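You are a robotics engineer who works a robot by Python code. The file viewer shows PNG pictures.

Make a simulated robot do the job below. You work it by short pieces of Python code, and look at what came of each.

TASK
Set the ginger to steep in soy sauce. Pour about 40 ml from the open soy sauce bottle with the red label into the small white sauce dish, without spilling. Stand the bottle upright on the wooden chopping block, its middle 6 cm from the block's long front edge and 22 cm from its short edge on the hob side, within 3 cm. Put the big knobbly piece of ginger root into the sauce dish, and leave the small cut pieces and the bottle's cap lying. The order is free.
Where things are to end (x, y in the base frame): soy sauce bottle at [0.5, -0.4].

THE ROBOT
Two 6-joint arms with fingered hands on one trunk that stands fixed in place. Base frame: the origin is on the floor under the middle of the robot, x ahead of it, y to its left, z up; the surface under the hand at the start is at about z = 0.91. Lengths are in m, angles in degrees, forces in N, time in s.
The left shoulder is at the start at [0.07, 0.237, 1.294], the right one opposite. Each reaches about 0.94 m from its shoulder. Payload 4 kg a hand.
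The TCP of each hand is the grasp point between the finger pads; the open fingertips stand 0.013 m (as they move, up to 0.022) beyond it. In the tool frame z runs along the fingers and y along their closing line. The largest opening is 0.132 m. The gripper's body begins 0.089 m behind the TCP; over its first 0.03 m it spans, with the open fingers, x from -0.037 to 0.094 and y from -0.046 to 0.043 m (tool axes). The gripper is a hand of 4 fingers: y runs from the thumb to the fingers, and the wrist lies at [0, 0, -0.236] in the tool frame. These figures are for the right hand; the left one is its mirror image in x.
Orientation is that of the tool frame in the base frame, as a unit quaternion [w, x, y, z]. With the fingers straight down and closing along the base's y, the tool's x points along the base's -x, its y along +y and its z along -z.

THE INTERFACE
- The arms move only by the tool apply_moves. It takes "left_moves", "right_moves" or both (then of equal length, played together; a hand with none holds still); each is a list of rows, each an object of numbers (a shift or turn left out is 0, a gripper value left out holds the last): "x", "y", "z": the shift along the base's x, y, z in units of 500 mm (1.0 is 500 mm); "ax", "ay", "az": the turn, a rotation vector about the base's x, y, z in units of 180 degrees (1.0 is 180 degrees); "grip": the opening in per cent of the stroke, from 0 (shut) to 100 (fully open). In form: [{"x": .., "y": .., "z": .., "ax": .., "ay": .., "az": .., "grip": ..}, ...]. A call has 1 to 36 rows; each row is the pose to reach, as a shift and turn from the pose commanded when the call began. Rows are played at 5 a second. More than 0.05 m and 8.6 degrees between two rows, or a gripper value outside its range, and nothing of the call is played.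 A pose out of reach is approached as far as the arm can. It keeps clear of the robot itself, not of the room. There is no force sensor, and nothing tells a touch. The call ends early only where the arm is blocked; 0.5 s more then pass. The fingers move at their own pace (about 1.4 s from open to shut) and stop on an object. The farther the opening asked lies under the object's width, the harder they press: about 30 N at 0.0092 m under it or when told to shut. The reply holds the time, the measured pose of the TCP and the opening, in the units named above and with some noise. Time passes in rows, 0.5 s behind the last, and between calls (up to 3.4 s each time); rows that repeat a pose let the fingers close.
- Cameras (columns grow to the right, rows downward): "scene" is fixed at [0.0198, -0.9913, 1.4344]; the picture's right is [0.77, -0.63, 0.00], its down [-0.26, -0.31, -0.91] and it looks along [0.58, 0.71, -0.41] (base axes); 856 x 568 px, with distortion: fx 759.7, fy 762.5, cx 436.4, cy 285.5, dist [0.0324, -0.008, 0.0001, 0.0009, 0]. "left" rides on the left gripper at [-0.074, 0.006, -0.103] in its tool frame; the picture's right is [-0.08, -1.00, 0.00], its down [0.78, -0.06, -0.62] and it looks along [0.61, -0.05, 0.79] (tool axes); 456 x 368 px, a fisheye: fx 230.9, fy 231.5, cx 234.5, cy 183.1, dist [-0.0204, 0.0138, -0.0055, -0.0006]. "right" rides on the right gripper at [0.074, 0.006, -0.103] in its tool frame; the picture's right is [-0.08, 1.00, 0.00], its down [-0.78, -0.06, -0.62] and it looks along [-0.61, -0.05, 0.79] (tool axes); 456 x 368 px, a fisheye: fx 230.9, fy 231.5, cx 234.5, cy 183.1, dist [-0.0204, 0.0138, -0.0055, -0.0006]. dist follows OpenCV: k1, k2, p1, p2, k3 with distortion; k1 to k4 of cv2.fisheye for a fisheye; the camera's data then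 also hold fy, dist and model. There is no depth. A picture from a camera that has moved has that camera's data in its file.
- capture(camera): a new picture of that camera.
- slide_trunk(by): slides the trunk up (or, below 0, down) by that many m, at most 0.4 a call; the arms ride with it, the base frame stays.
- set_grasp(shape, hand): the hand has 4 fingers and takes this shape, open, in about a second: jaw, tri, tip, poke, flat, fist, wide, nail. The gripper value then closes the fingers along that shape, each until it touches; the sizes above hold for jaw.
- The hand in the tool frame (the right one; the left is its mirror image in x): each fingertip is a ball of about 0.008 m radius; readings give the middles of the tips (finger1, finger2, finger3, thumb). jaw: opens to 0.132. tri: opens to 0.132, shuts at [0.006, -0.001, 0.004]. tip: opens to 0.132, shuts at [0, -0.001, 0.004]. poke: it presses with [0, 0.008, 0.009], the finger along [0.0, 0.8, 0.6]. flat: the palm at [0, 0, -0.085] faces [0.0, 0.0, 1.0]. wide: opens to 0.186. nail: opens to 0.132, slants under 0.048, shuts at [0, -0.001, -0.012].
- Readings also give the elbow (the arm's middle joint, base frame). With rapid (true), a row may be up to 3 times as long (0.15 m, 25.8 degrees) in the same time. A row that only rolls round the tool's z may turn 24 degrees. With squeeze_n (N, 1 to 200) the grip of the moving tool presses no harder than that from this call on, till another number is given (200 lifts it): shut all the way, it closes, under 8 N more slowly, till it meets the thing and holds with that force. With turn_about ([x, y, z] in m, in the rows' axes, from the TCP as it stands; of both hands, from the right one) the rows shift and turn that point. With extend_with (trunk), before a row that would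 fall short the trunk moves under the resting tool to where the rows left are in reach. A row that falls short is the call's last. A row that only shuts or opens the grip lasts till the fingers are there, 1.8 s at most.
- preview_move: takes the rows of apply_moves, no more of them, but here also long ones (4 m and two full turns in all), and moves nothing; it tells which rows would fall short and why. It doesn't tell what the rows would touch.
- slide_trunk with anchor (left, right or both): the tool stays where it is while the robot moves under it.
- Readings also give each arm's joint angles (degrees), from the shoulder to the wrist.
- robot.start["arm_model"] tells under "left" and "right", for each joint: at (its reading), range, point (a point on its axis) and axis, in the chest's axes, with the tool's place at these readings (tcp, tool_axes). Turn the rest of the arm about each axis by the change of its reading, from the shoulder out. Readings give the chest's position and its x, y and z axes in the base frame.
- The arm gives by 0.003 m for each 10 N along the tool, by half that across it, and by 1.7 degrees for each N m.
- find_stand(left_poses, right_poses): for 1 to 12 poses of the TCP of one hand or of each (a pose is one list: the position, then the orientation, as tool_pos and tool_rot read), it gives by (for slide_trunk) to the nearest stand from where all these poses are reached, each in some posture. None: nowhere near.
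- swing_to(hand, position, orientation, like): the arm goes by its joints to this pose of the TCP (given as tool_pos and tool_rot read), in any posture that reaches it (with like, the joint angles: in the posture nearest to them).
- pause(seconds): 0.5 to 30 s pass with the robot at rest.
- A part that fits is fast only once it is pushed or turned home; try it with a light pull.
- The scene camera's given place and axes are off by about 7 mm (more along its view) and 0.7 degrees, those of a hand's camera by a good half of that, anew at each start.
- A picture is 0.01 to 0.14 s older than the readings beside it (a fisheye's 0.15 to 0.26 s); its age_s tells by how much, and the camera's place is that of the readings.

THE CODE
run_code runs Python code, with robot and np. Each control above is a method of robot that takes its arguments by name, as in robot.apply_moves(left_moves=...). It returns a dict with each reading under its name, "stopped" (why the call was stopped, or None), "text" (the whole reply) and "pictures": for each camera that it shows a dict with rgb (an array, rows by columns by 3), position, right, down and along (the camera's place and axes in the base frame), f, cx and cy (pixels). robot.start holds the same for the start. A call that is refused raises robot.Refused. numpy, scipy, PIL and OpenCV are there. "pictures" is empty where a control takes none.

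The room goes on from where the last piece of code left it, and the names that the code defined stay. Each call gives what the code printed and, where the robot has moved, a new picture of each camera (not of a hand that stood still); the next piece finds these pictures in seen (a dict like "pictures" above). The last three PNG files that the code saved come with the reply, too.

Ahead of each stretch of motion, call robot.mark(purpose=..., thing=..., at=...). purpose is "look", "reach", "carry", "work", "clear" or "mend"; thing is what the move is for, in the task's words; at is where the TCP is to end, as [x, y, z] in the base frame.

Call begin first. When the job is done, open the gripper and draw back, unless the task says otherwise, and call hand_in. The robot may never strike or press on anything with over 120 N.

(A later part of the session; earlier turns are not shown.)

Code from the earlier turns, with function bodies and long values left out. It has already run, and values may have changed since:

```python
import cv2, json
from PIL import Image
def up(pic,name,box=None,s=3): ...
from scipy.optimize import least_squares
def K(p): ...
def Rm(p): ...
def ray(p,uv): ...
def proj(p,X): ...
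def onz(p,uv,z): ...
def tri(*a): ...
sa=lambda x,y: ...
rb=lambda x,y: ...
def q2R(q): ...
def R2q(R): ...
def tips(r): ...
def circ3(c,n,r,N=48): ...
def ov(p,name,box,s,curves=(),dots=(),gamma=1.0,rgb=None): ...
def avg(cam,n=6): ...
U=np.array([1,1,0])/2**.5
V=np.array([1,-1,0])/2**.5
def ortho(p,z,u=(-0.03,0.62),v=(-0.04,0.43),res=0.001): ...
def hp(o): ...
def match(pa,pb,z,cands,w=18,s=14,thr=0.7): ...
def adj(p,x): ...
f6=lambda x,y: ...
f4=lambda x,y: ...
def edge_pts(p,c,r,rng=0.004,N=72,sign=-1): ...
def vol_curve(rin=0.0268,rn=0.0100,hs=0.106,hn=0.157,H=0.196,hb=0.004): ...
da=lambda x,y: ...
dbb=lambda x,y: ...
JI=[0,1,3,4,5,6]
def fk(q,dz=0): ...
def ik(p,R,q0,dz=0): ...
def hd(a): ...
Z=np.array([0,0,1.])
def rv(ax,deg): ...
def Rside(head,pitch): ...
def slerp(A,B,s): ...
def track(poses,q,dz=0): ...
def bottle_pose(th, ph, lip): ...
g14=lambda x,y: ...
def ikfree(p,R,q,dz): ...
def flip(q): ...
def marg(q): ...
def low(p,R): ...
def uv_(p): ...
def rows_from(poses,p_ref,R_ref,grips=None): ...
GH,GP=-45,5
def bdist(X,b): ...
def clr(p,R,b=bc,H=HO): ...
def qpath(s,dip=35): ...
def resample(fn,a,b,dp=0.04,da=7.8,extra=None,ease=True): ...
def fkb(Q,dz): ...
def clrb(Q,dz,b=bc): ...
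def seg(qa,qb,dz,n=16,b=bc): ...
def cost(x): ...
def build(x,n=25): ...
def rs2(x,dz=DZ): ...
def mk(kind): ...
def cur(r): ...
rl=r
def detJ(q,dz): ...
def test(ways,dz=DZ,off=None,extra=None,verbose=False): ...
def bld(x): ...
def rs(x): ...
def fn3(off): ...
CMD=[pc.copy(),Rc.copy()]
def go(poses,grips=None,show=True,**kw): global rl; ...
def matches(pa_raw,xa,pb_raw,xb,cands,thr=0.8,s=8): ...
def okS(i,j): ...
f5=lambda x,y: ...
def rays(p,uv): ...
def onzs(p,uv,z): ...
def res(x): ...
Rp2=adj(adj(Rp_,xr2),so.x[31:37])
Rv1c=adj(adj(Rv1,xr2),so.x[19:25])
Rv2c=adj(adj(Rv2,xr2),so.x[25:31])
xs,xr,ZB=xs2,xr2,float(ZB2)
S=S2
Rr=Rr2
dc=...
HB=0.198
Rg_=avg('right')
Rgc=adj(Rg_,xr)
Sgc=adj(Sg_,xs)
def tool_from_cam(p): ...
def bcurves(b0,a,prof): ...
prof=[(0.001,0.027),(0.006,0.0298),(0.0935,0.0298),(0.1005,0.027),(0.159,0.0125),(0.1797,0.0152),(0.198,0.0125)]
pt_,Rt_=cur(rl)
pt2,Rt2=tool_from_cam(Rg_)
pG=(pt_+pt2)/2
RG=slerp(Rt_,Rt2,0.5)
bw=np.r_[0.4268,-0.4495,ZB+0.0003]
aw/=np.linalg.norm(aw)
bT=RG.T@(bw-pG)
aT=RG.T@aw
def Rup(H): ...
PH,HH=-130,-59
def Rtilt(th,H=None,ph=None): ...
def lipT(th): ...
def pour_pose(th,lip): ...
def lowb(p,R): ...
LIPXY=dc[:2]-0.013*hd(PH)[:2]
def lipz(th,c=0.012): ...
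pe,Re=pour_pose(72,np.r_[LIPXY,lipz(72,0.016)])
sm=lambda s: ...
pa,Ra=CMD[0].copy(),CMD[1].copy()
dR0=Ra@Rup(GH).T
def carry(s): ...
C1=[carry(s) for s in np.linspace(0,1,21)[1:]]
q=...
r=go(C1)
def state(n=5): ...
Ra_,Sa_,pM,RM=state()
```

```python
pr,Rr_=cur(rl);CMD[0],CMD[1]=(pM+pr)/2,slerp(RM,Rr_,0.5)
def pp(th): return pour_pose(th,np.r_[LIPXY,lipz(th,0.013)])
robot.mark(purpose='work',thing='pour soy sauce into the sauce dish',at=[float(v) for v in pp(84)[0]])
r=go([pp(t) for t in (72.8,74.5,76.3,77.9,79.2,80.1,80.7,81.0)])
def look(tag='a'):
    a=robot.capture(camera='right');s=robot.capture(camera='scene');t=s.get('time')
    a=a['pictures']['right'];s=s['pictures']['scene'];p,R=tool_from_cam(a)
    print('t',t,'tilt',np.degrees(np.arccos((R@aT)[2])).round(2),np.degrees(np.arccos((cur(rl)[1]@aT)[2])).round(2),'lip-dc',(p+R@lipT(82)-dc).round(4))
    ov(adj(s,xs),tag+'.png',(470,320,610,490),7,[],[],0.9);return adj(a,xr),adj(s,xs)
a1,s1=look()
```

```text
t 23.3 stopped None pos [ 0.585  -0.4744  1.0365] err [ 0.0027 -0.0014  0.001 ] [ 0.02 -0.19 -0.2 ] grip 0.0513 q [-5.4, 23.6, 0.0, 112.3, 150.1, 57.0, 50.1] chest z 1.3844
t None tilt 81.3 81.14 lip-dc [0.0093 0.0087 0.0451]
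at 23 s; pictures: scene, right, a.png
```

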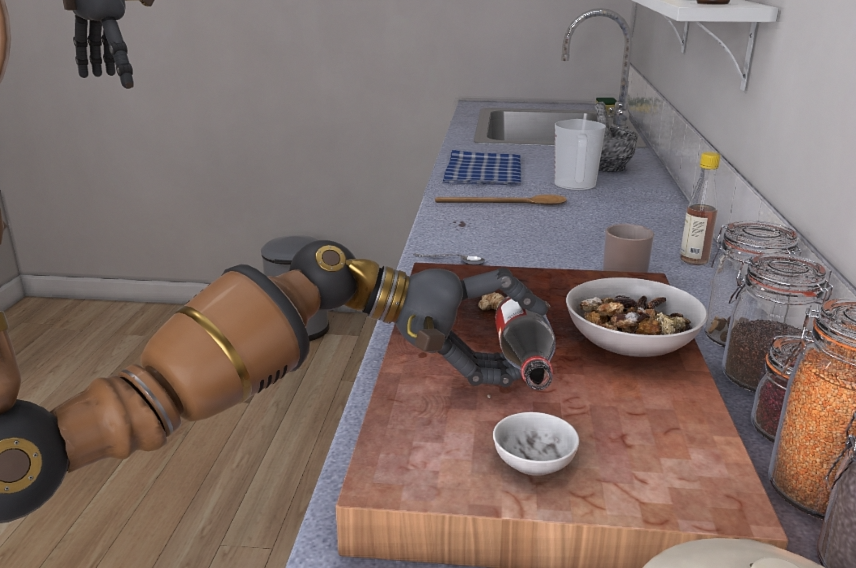

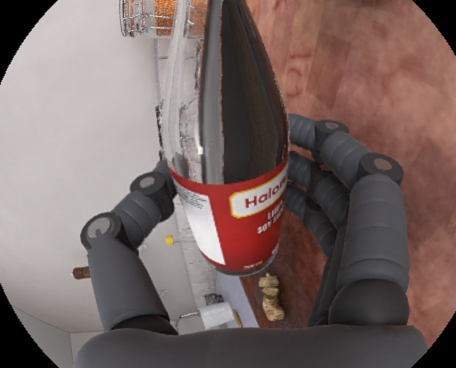

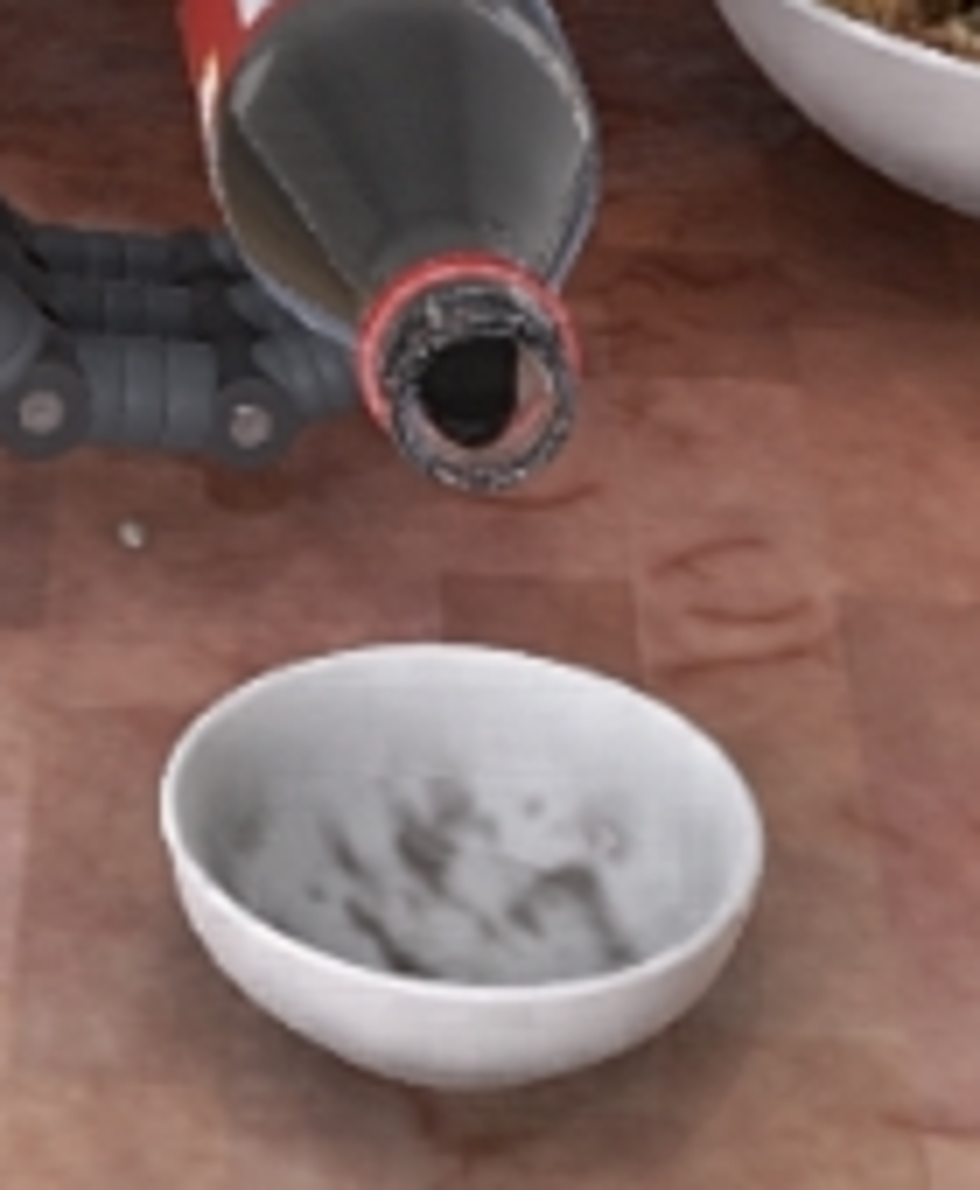

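```python
r=go([pp(t) for t in (81.6,82.3,82.9,83.3,83.4)])
a1,s1=look('a')
r=robot.pause(seconds=1.0);rl=r;print(r['time'])
a2,s2=look('b')
```

```text
t 28.1 stopped None pos [ 0.5849 -0.4743  1.0366] err [ 0.0024 -0.0016  0.0022] [ 0.04 -0.39  0.33] grip 0.0513 q [-6.0, 24.5, 0.0, 112.5, 150.9, 55.9, 52.7] chest z 1.3835
t None tilt 83.62 83.68 lip-dc [0.0095 0.0075 0.0392]
29.6
t None tilt 83.64 83.51 lip-dc [0.008  0.0089 0.0405]
at 30 s; pictures: scene, a.png, b.png
```

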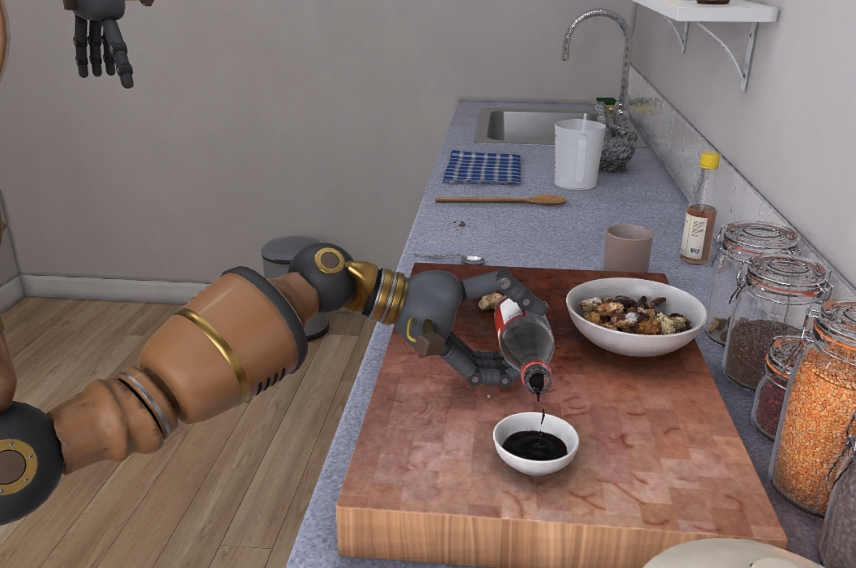

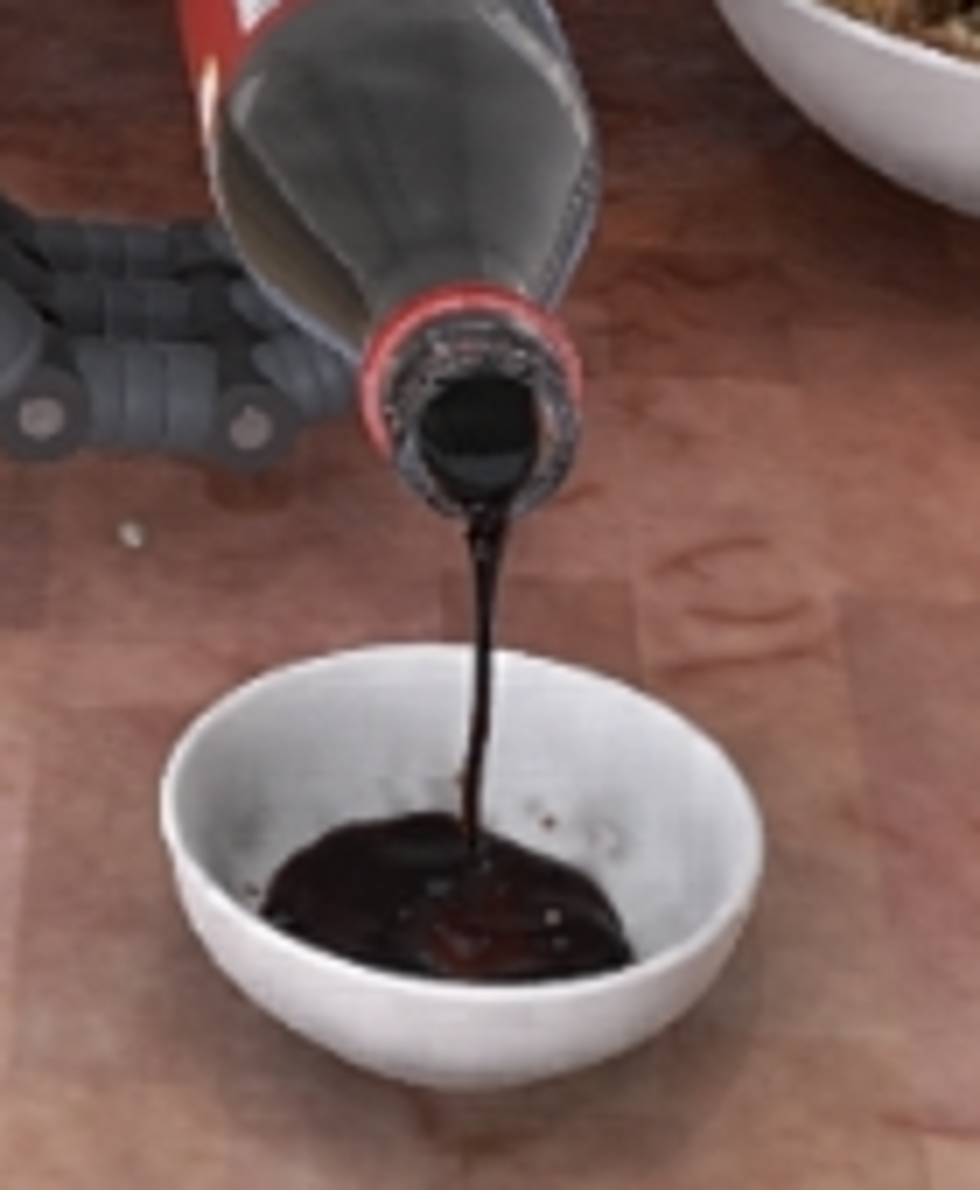

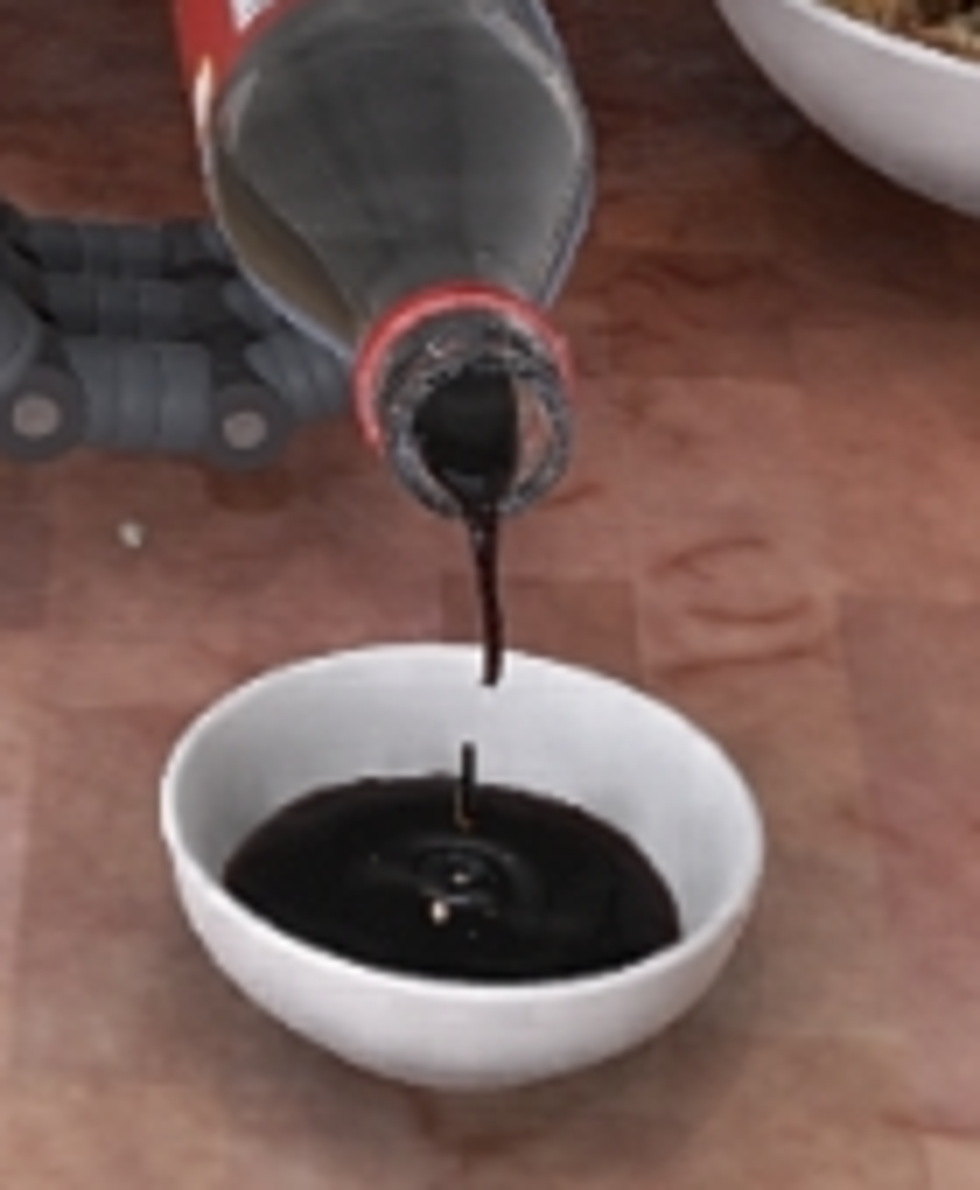

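```python
from scipy.ndimage import map_coordinates
def level(s,name=None,r0=None):
    g=s['rgb'].astype(np.float32).mean(2);E=[]
    c=proj(s,np.r_[dc[:2],ZB+0.013])[0]
    for t in np.radians(np.arange(-188,22,4)):
        rr=np.arange(6,44,0.2);uv=c+np.outer(rr,[np.cos(t),0.62*np.sin(t)])
        v=map_coordinates(g,[uv[:,1],uv[:,0]],order=1)
        idx=np.where((v>75)&(np.convolve(v>75,np.ones(12),'full')[11:]>=11))[0]
        if len(idx)==0 or idx[0]==0: continue
        k=idx[0];hi_=np.median(v[k+8:k+14]) if k+14<len(v) else v[-1];th=(hi_+25)/2
        kk=max(k-8,0)+np.argmax(v[max(k-8,0):]>th)
        if np.linalg.norm(onz(s,uv[kk],dc[2])[:2]-dc[:2])>0.0375: continue
        E.append(uv[kk])
    E=np.array(E)
    f=lambda x:(np.linalg.norm(onzs(s,E,ZB+x[0])[:,:2]-dc[:2],axis=1)-x[1])/0.0005
    o=least_squares(f,[0.012,0.03],loss='cauchy')
    if name: ov(s,name,(485,405,590,480),9,[circ3(np.r_[dc[:2],ZB+o.x[0]],Z,o.x[1])],[onz(s,e,ZB) for e in E],0.8)
    return o.x.round(4),len(E),np.median(np.abs(o.fun)).round(2)
print(level(s1),level(s2,'a.png'))
a3,s3_=look('b');print(level(s3_,'c.png'))
```

```text
(array([0.0102, 0.0252]), 48, np.float64(2.81)) (array([0.014 , 0.0323]), 42, np.float64(0.59))
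t None tilt 83.65 83.51 lip-dc [0.0091 0.0087 0.0404]
(array([0.0179, 0.0353]), 38, np.float64(0.35))
at 33 s; pictures: a.png, b.png, c.png
```

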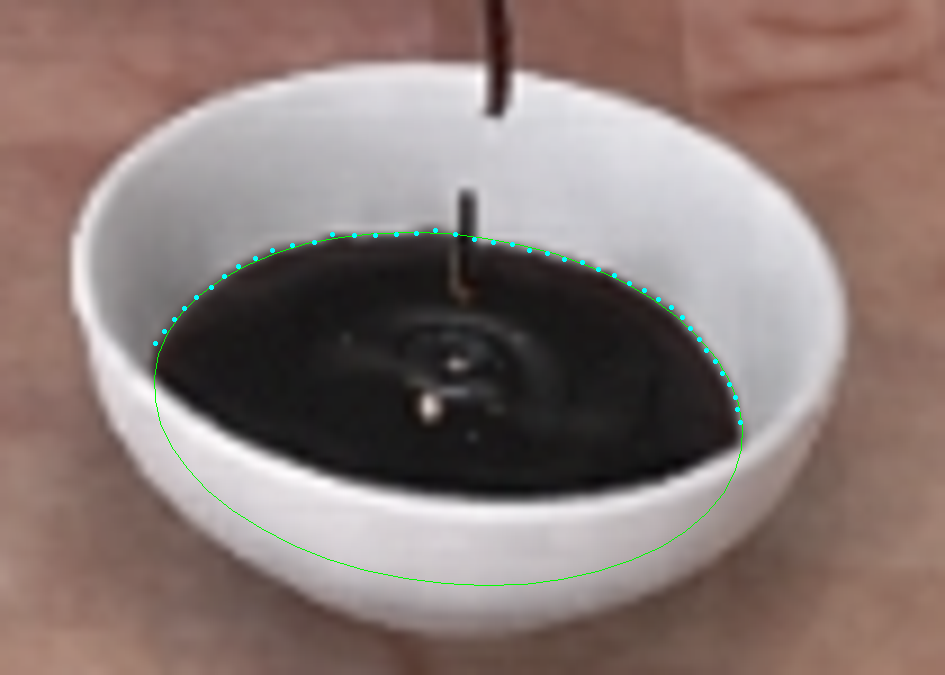

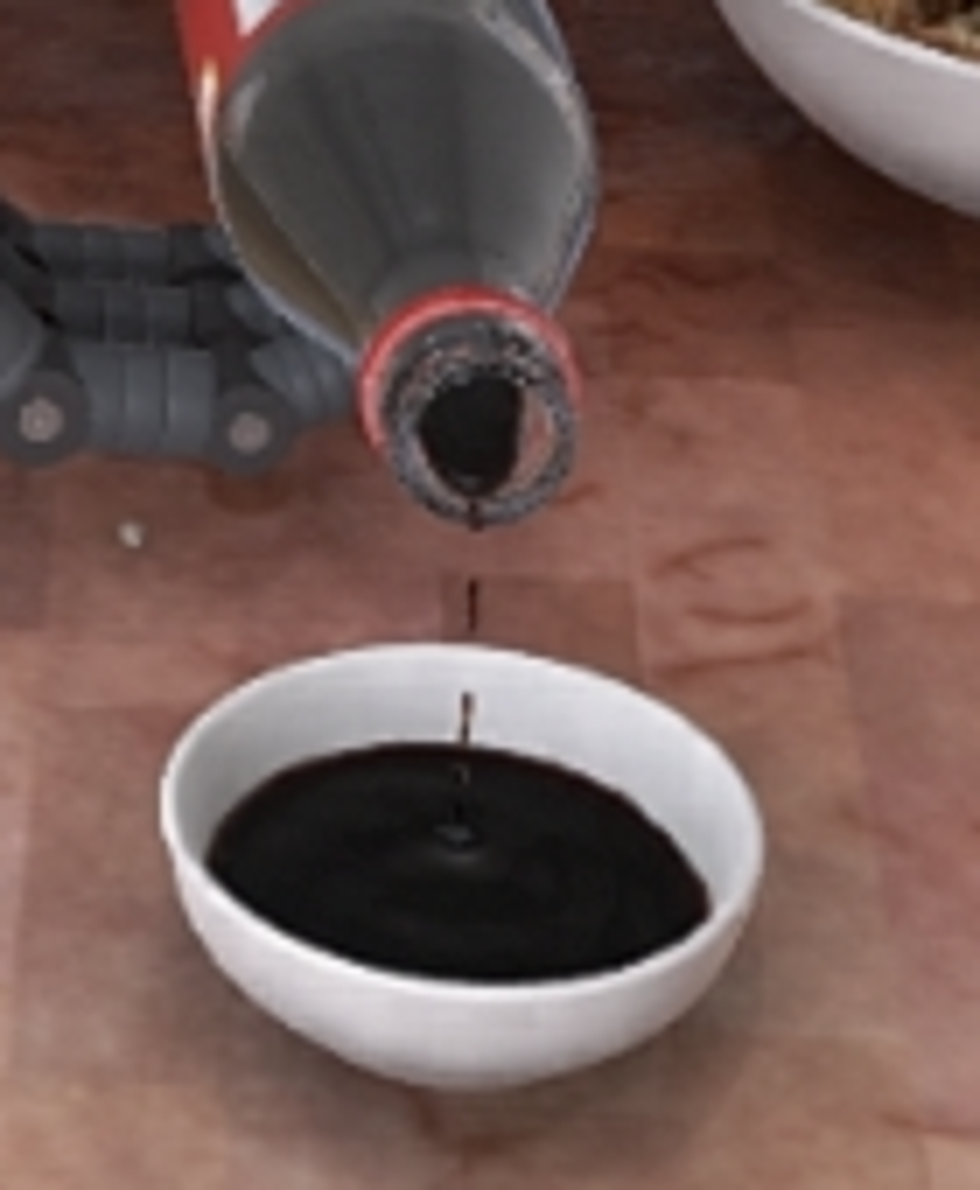

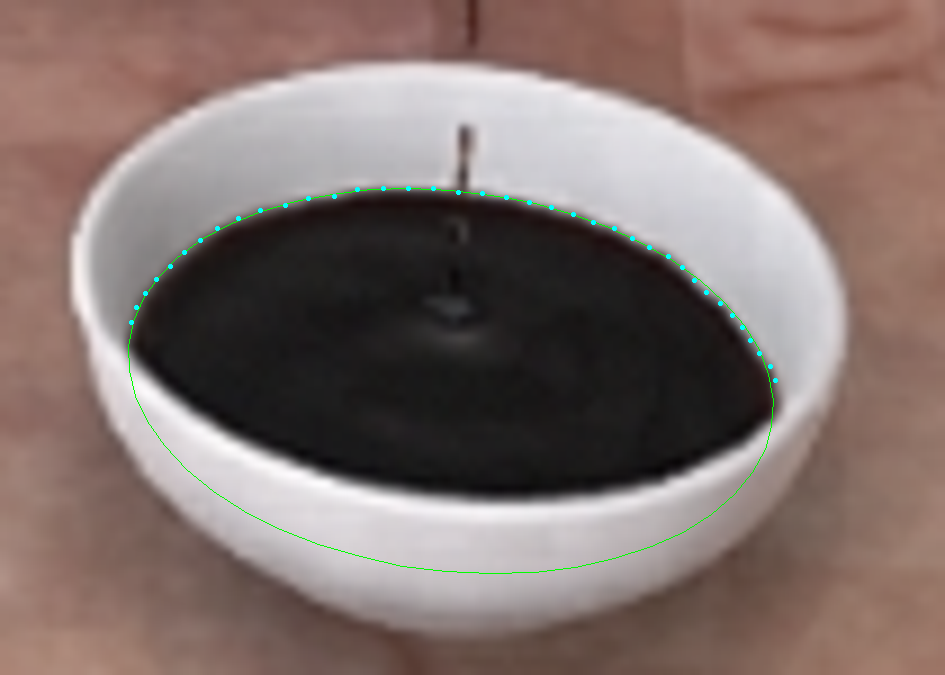

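```python
def dishvol(h):
    hh=np.linspace(0.007,h,100);r=np.interp(hh,[0.007,0.0102,0.014,0.0179,0.022,0.030],[0.016,0.0265,0.0323,0.0353,0.0376,0.040]);return float(np.trapezoid(np.pi*r*r,hh)*1e6)
def meas():
    s=adj(robot.capture(camera='scene')['pictures']['scene'],xs);x,n,e=level(s)
    # project onto the wall profile along the far edge's ray to damp the h/r trade-off
    k=x[0]+x[1]*0.60;hs=np.linspace(0.01,0.03,201);rs_=np.interp(hs,[0.007,0.0102,0.014,0.0179,0.022,0.030],[0.016,0.0265,0.0323,0.0353,0.0376,0.040])
    h=hs[np.argmin(np.abs(hs+0.60*rs_-k))];v=(dishvol(h)+dishvol(x[0]))/2
    print(x,n,e,round(dishvol(x[0]),1),round(dishvol(h),1));return v,s
v,s=meas()
dth=float(np.clip((41-v)/15+0.1,0.2,1.0));print(v,dth)
r=go([pp(83.4+dth*k) for k in (0.5,1.0)])
for i in range(7):
    v,s=meas()
    if v>=38.8: break
    r=robot.pause(seconds=0.5);print(r['time'])
th=83.4+dth
r=go([pp(t) for t in (th-1.2,th-3.2,th-5.5,77.5)])
v,s=meas();level(s,'a.png');look('b')
```

```text
[0.0182 0.0356] 38 0.5 30.2 30.6
30.36859998515028 0.8087600009899814
t 37.6 stopped None pos [ 0.582  -0.4713  1.036 ] err [-0.0006  0.0014  0.002 ] [-0.34 -0.67  0.37] grip 0.0513 q [-6.5, 24.5, 0.0, 112.7, 150.4, 55.3, 53.9] chest z 1.3838
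[0.0196 0.035 ] 29 1.15 35.8 33.4
38.2
[0.0196 0.0361] 25 0.41 35.8 35.4
38.8
[0.0215 0.036 ] 16 0.24 43.9 41.3
t 41.2 stopped None pos [ 0.5806 -0.4763  1.0366] err [-0.0011 -0.0026 -0.0003] [-0.24 -0.32  0.33] grip 0.0513 q [-5.6, 23.5, 0.0, 112.8, 149.4, 58.0, 46.7] chest z 1.3824
[0.0203 0.038 ] 13 0.19 38.7 41.3
t None tilt 77.57 77.52 lip-dc [0.007  0.0071 0.0556]
at 42 s; pictures: scene, right, a.png, b.png
```

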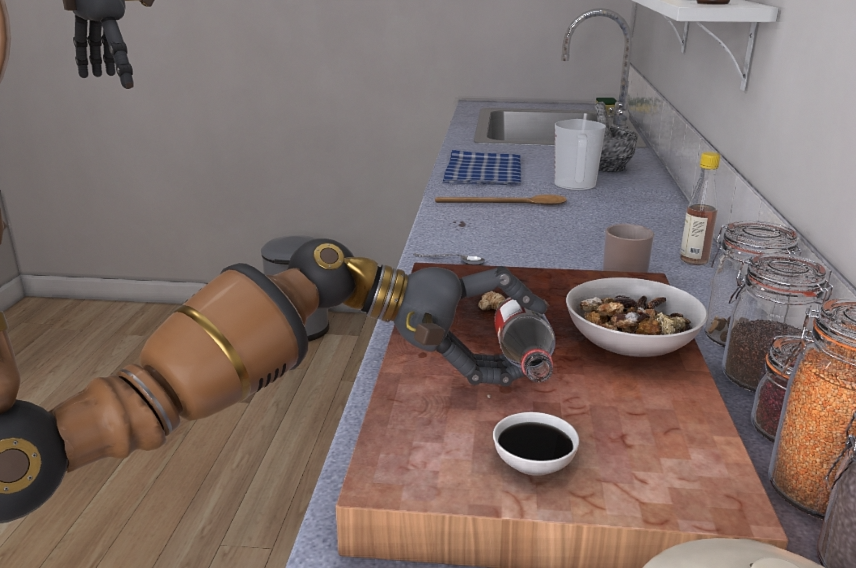

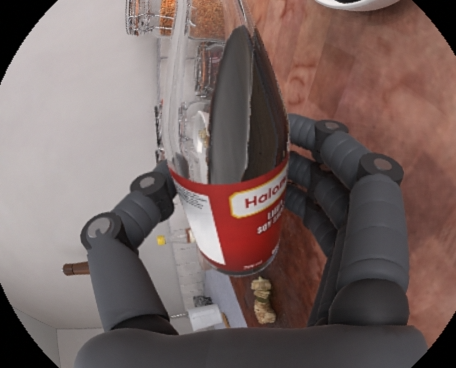

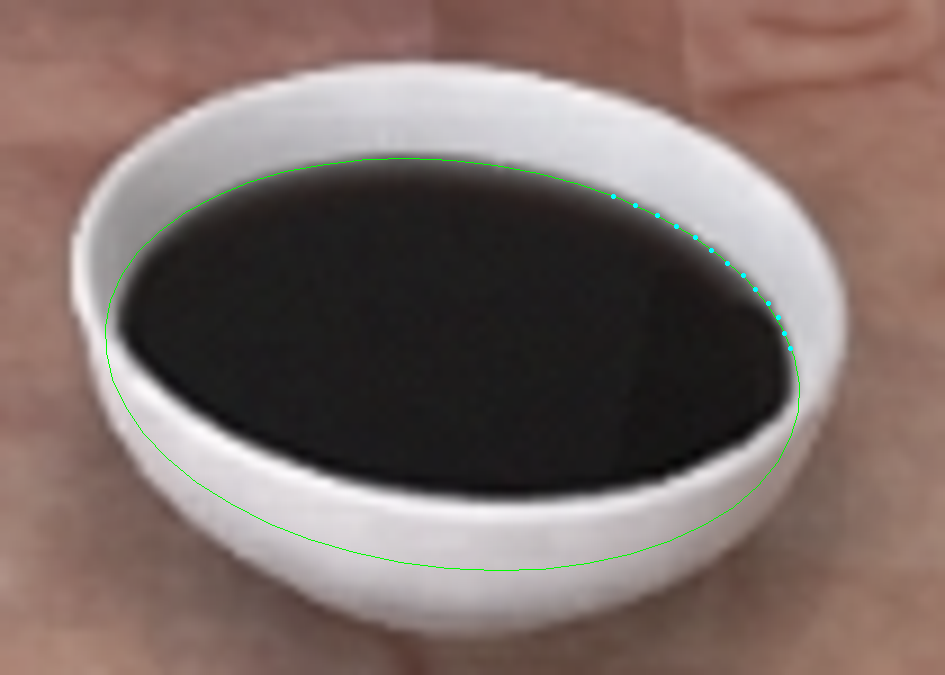

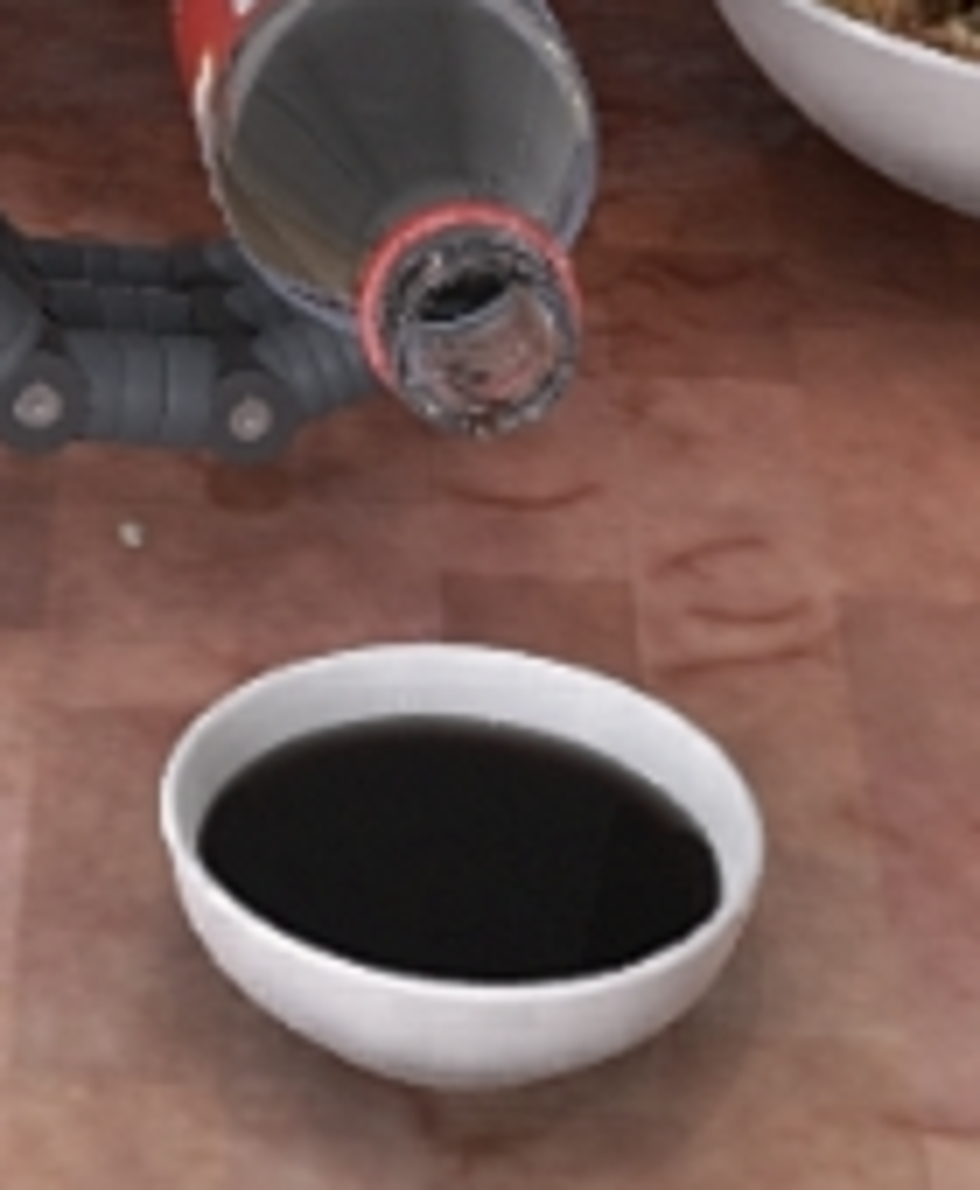

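```python
Rq,Sq,pM,RM=state()
def top(p,z,c,half=0.06,res=0.00025):
    xx=np.arange(-half,half,res);dx,dy=np.meshgrid(xx,-xx)
    X=np.stack([c[0]+dx,c[1]+dy,np.full_like(dx,z)],-1)
    m=proj(p,X.reshape(-1,3)).reshape(*dx.shape,2).astype(np.float32)
    im=cv2.remap(p['rgb'],m[...,0],m[...,1],cv2.INTER_CUBIC);im=(255*(im/255.)**0.75).astype(np.uint8)
    for k in range(0,len(xx),40):
        for j in range(0,len(xx),40): cv2.circle(im,(k,j),1,(0,255,255),-1)
    return im
gc=(0.71,-0.31)
ims=[top(p,ZB+0.012,gc) for p in (Rv1c,Rv2c,S,Rr,Rp2,Rq)]
Image.fromarray(np.vstack([np.hstack(ims[:3]),np.hstack(ims[3:])])).save('a.png')
```

```text
at 42 s; pictures: a.png
```

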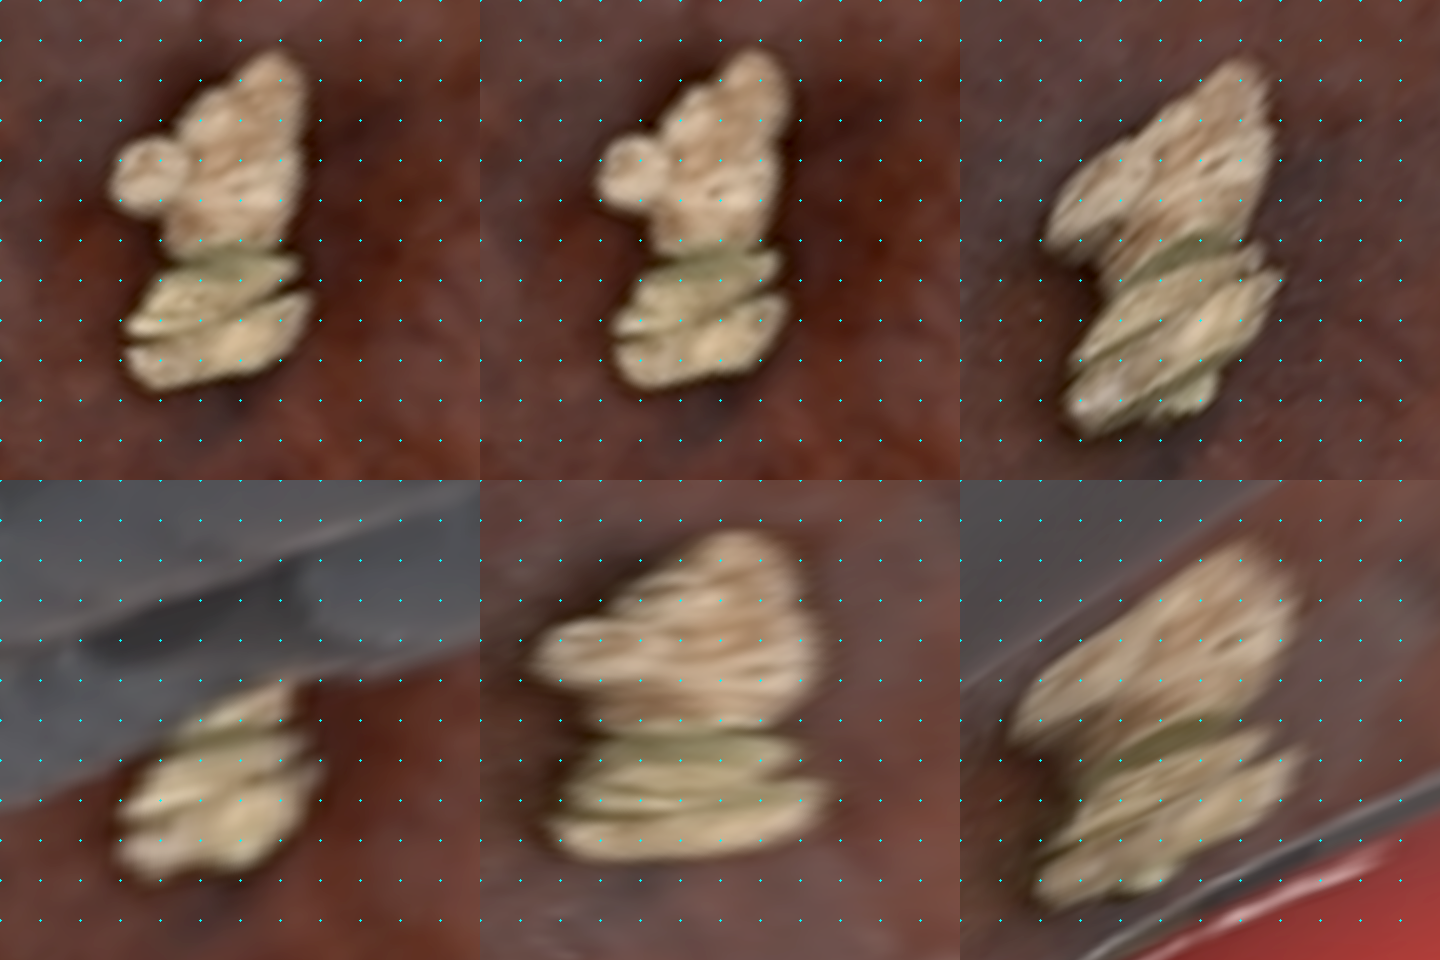

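```python
corner=np.array([0.3004,-0.5142,0]);tgt=corner+0.22*U+0.06*V;print(tgt)
tgt=np.array([0.499,-0.4007,ZB]);HP=-42
pr,Rr_=cur(rl);pa,Ra=(pM+pr)/2,slerp(RM,Rr_,0.5)
print('offset cmd-meas',CMD[0]-pa)
pa,Ra=CMD[0].copy(),CMD[1].copy()
Rpl=Rup(HP);ppl=tgt-Rpl@bT
def back(s):
    t=1-sm(s/0.92);m=sm((s-0.1)/0.85)
    R=rv(np.cross(Z,hd(PH)),77.5*t)@Rup(HH+(HP-HH)*m)
    return pa+(ppl-pa)*m+Z*(0.026*sm(s/0.35)-0.014*sm((s-0.7)/0.3)),R
C2=[back(s) for s in np.linspace(0,1,19)[1:]]+[(ppl+Z*d,Rpl) for d in (0.007,0.003,0.0008,0.0)]
q=np.array(rl['right_joint angles'])
for p,R in C2:
    q,e=ikfree(p,R,q,0.09);print(p.round(3),round(np.degrees(np.arccos(min(1,(R@aT)[2]))),1),round(low(p,R),3),round(lowb(p,R),3),q.round()[JI])
tx=robot.preview_move(right_moves=rows_from(C2,*CMD))['text'].split('\n')[0];print(tx)
if tx.startswith('every') and min(low(p,R) for p,R in C2)>0.01:
    robot.mark(purpose='carry',thing='soy sauce bottle to its place on the chopping block',at=[float(v) for v in ppl])
    r=go(C2)
    Ra_,Sa_,pM,RM=state();print(pM+RM@bT,RM@aT)
    ov(Ra_,'a.png',(130,0,340,290),4,bcurves(tgt,Z,prof),[],0.8)
    ov(Sa_,'b.png',(370,190,490,400),6,bcurves(tgt,Z,prof),[],0.8)
```

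```text
[ 0.4984 -0.4011  0.    ]
offset cmd-meas [0.0012 0.0028 0.    ]
[ 0.582 -0.474  1.039] 76.7 0.014 0.026 [ -5.  22. 113. 149.  59.  45.]
[ 0.582 -0.474  1.043] 74.4 0.018 0.028 [ -4.  22. 113. 149.  60.  42.]
[ 0.58  -0.472  1.049] 70.8 0.023 0.031 [ -4.  21. 114. 148.  62.  38.]
[ 0.577 -0.47   1.055] 66.1 0.027 0.033 [ -4.  20. 115. 146.  63.  33.]
[ 0.572 -0.466  1.06 ] 60.6 0.031 0.033 [ -4.  18. 115. 142.  63.  27.]
[ 0.566 -0.461  1.063] 54.4 0.033 0.032 [ -4.  16. 116. 139.  63.  21.]
[ 0.559 -0.455  1.064] 47.7 0.033 0.028 [ -6.  13. 116. 134.  62.  16.]
[ 0.552 -0.448  1.064] 40.7 0.034 0.025 [ -7.  11. 117. 130.  60.  10.]
[ 0.544 -0.442  1.064] 33.7 0.035 0.023 [ -8.   9. 118. 126.  58.   4.]
[ 0.536 -0.435  1.064] 26.8 0.037 0.022 [-10.   7. 118. 123.  56.  -1.]
[ 0.528 -0.428  1.065] 20.3 0.04 0.023 [-12.   6. 119. 120.  54.  -6.]
[ 0.52  -0.421  1.065] 14.4 0.044 0.024 [-14.   5. 120. 118.  52. -11.]
[ 0.513 -0.416  1.065] 9.2 0.047 0.025 [-15.   4. 121. 116.  51. -16.]
[ 0.507 -0.411  1.063] 5.0 0.048 0.024 [-17.   3. 122. 115.  49. -19.]
[ 0.503 -0.407  1.06 ] 1.9 0.046 0.022 [-18.   3. 122. 114.  48. -21.]
[ 0.5   -0.404  1.056] 0.3 0.044 0.019 [-19.   2. 122. 113.  47. -22.]
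[ 0.498 -0.403  1.053] 0.0 0.041 0.016 [-19.   2. 121. 112.  47. -22.]
[ 0.498 -0.403  1.052] 0.0 0.04 0.015 [-19.   2. 121. 112.  46. -21.]
[ 0.498 -0.403  1.047] 0.0 0.035 0.01 [-19.   2. 120. 111.  46. -20.]
[ 0.498 -0.403  1.043] 0.0 0.031 0.006 [-19.   2. 120. 111.  46. -19.]
[ 0.498 -0.403  1.041] 0.0 0.029 0.004 [-19.   2. 120. 110.  46. -19.]
[ 0.498 -0.403  1.04 ] 0.0 0.028 0.003 [-19.   2. 119. 110.  46. -19.]
every row is in reach
t 46.7 stopped None pos [ 0.4977 -0.4051  1.04  ] err [-0.0006 -0.002   0.0002] [ 0.25 -0.39  0.31] grip 0.0514 q [-19.5, 3.1, 0.0, 119.6, 111.2, 45.7, -18.4] chest z 1.3838
[ 0.4968 -0.4021  0.9716] [-0.0054 -0.0045  1.0001]
at 47 s; pictures: scene, right, a.png, b.png
```

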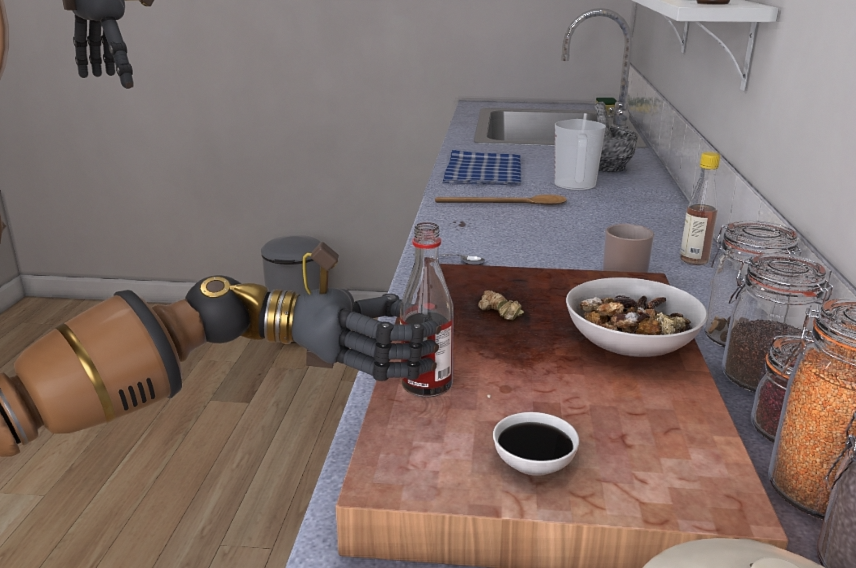

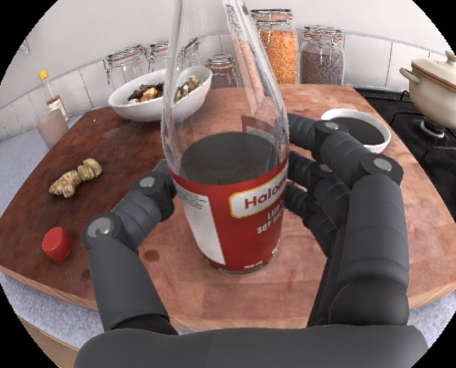

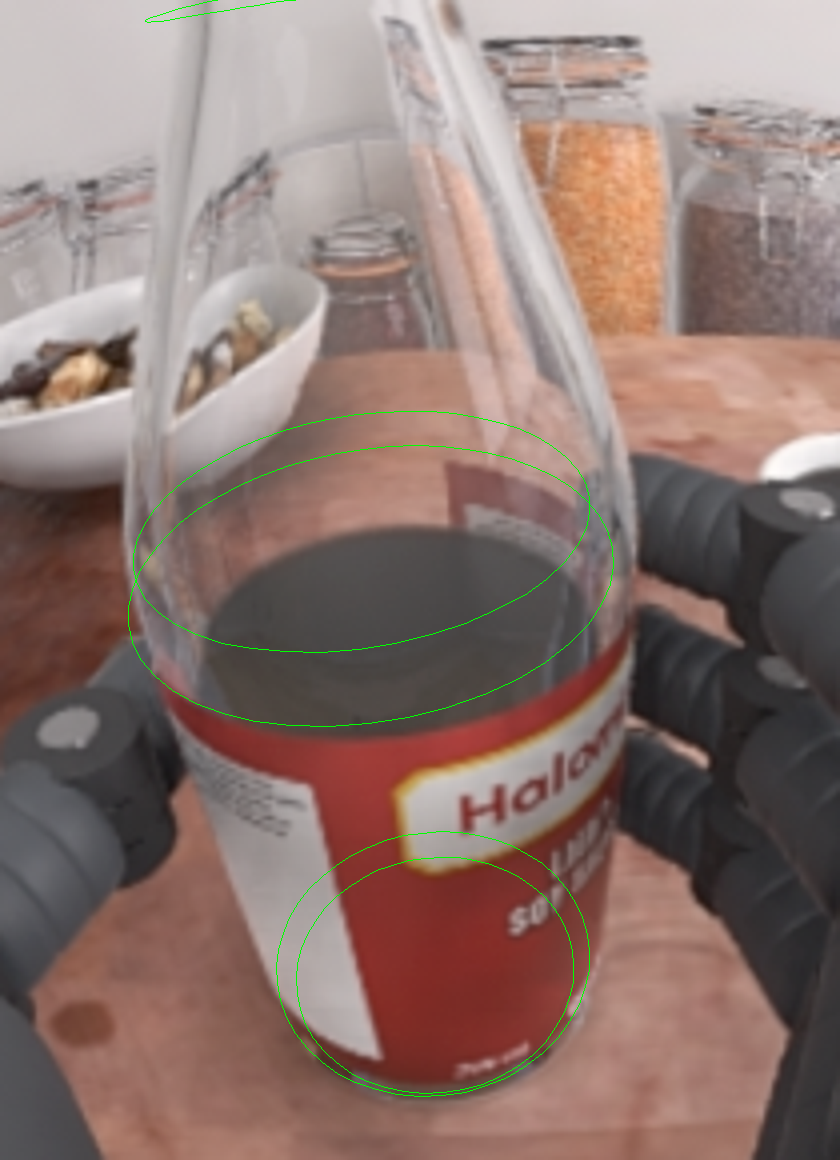

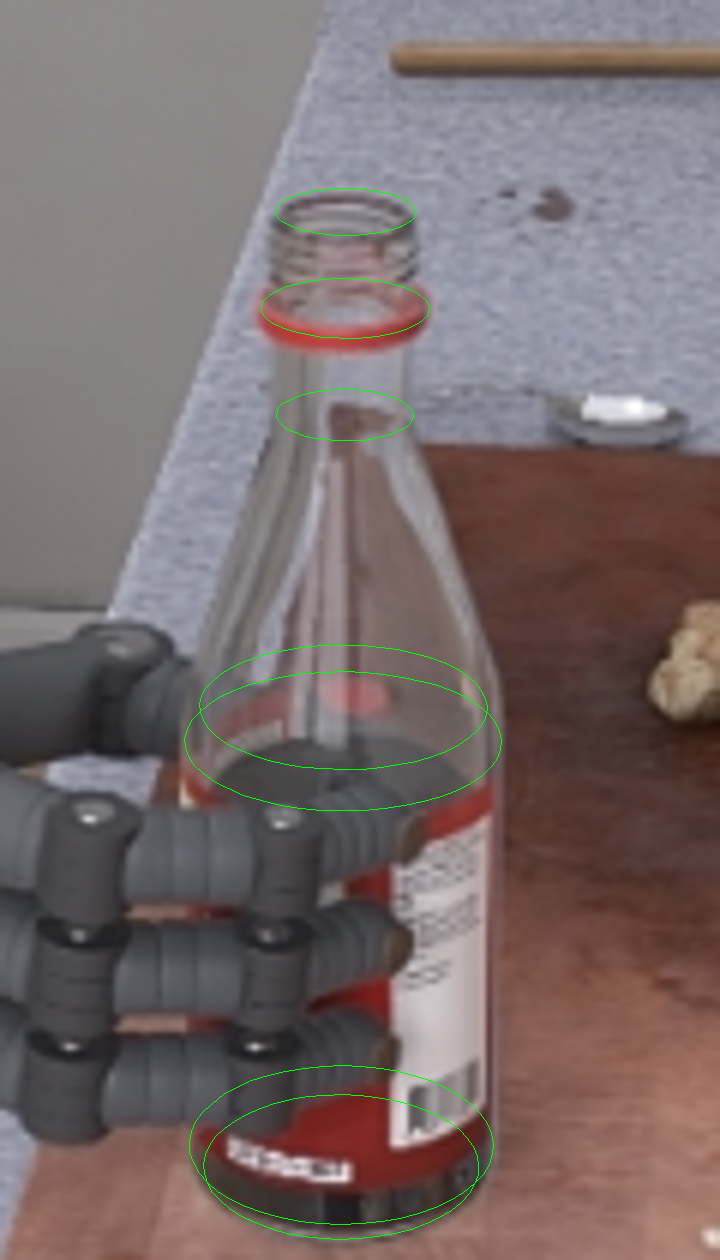

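```python
def far_h(cam,b0,a,uv,r=0.027):
    d=ray(cam,uv);o=cam['position']-b0;dp=d-a*(d@a);op=o-a*(o@a)
    A_,B_,C_=dp@dp,2*dp@op,op@op-r*r;t=(-B_+np.sqrt(B_*B_-4*A_*C_))/(2*A_);return (o+t*d)@a
z4=lambda x,y:(130+x/4-.5,y/4-.5)
h0=far_h(Rgc,pt2+Rt2@bT,Rt2@aT,z4(425,417));Ra_,Sa_,pM,RM=state(3)
def edge_v(cam,u,v0,v1):
    g=cam['rgb'].astype(float)[v0:v1,u-3:u+4,0].mean(1);d=-np.diff(g);k=d.argmax();w=d[k-1:k+2];return v0+k+0.5+(w[2]-w[0])/w.sum()
v0=edge_v(Rgc,236,98,112);v1=edge_v(Ra_,234,124,140);print(v0,v1)
h0=far_h(Rgc,pt2+Rt2@bT,Rt2@aT,(236,v0));h1=far_h(Ra_,pM+RM@bT,RM@aT,(234,v1))
print(h0,h1,[(r,round(np.pi*r*r*(h0-h1)*1e6,1)) for r in (0.0265,0.027,0.0275)])
print(meas()[0])
```

```text
103.5968660968661 130.79597197898423
0.09849823627853312 0.08034317263243328 [(0.0265, np.float64(40.1)), (0.027, np.float64(41.6)), (0.0275, np.float64(43.1))]
[0.0203 0.038 ] 13 0.19 38.7 41.3
40.0261573949666
at 47 s; pictures: none, as the robot has not moved
```

```python
bN=np.array([0.497,-0.4025]);DZ=0.0905
def Rtop(yh,tilt=0):
    y=hd(yh);z=-Z;R=np.c_[np.cross(y,z),y,z];return rv(y,tilt)@R
gp=np.array([0.7085,-0.2895,ZB+0.016])
for yh in (-20,160):
  for tilt in (-15,0,15):
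    R=Rtop(yh,tilt);q,e=ikfree(gp,R,[20,5,0,45,0,-90,0],DZ);print(yh,tilt,R[:,2].round(2),q.round(),round(e,1),fk(q,DZ)[2][[3,5]].round(2).tolist())
for yh in (-20,-40,-60):
    R=Rtop(yh,0);q,e=ikfree(np.r_[dc[:2],ZB+0.035],R,[5,45,0,77,30,-90,0],DZ);print('dish',yh,q.round(),round(e,1),fk(q,DZ)[2][[3,5]].round(2).tolist())
```

```text
-20 -15 [-0.09 -0.24 -0.97] [  56.   -1.    0.   40.  -15. -101.   18.] 0.0 [[0.39, -0.23, 1.21], [0.73, -0.23, 1.21]]
-20 0 [ 0.  0. -1.] [  51.    5.    0.   51.    3. -102.   17.] 0.0 [[0.37, -0.27, 1.18], [0.71, -0.29, 1.22]]
-20 15 [ 0.09  0.24 -0.97] [ 47.  11.   0.  56.  22. -99.  17.] 0.0 [[0.35, -0.31, 1.17], [0.69, -0.35, 1.21]]
160 -15 [ 0.09  0.24 -0.97] [  47.   11.    0.   56.   22.  -99. -163.] 0.0 [[0.35, -0.31, 1.17], [0.69, -0.35, 1.21]]
160 0 [ 0.  0. -1.] [  51.    5.    0.   51.    3. -102. -163.] 0.0 [[0.37, -0.27, 1.18], [0.71, -0.29, 1.22]]
160 15 [-0.09 -0.24 -0.97] [  56.   -1.    0.   40.  -15. -101. -162.] 0.0 [[0.39, -0.23, 1.21], [0.73, -0.23, 1.21]]
dish -20 [  15.   54.    0.   84.   53. -102.   15.] 0.0 [[0.16, -0.53, 1.19], [0.49, -0.58, 1.24]]
dish -40 [  15.   54.    0.   84.   53. -102.   35.] 0.0 [[0.16, -0.53, 1.19], [0.49, -0.58, 1.24]]
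dish -60 [  15.   54.    0.   84.   53. -102.   55.] 0.0 [[0.16, -0.53, 1.19], [0.49, -0.58, 1.24]]
at 47 s; pictures: none, as the robot has not moved
```

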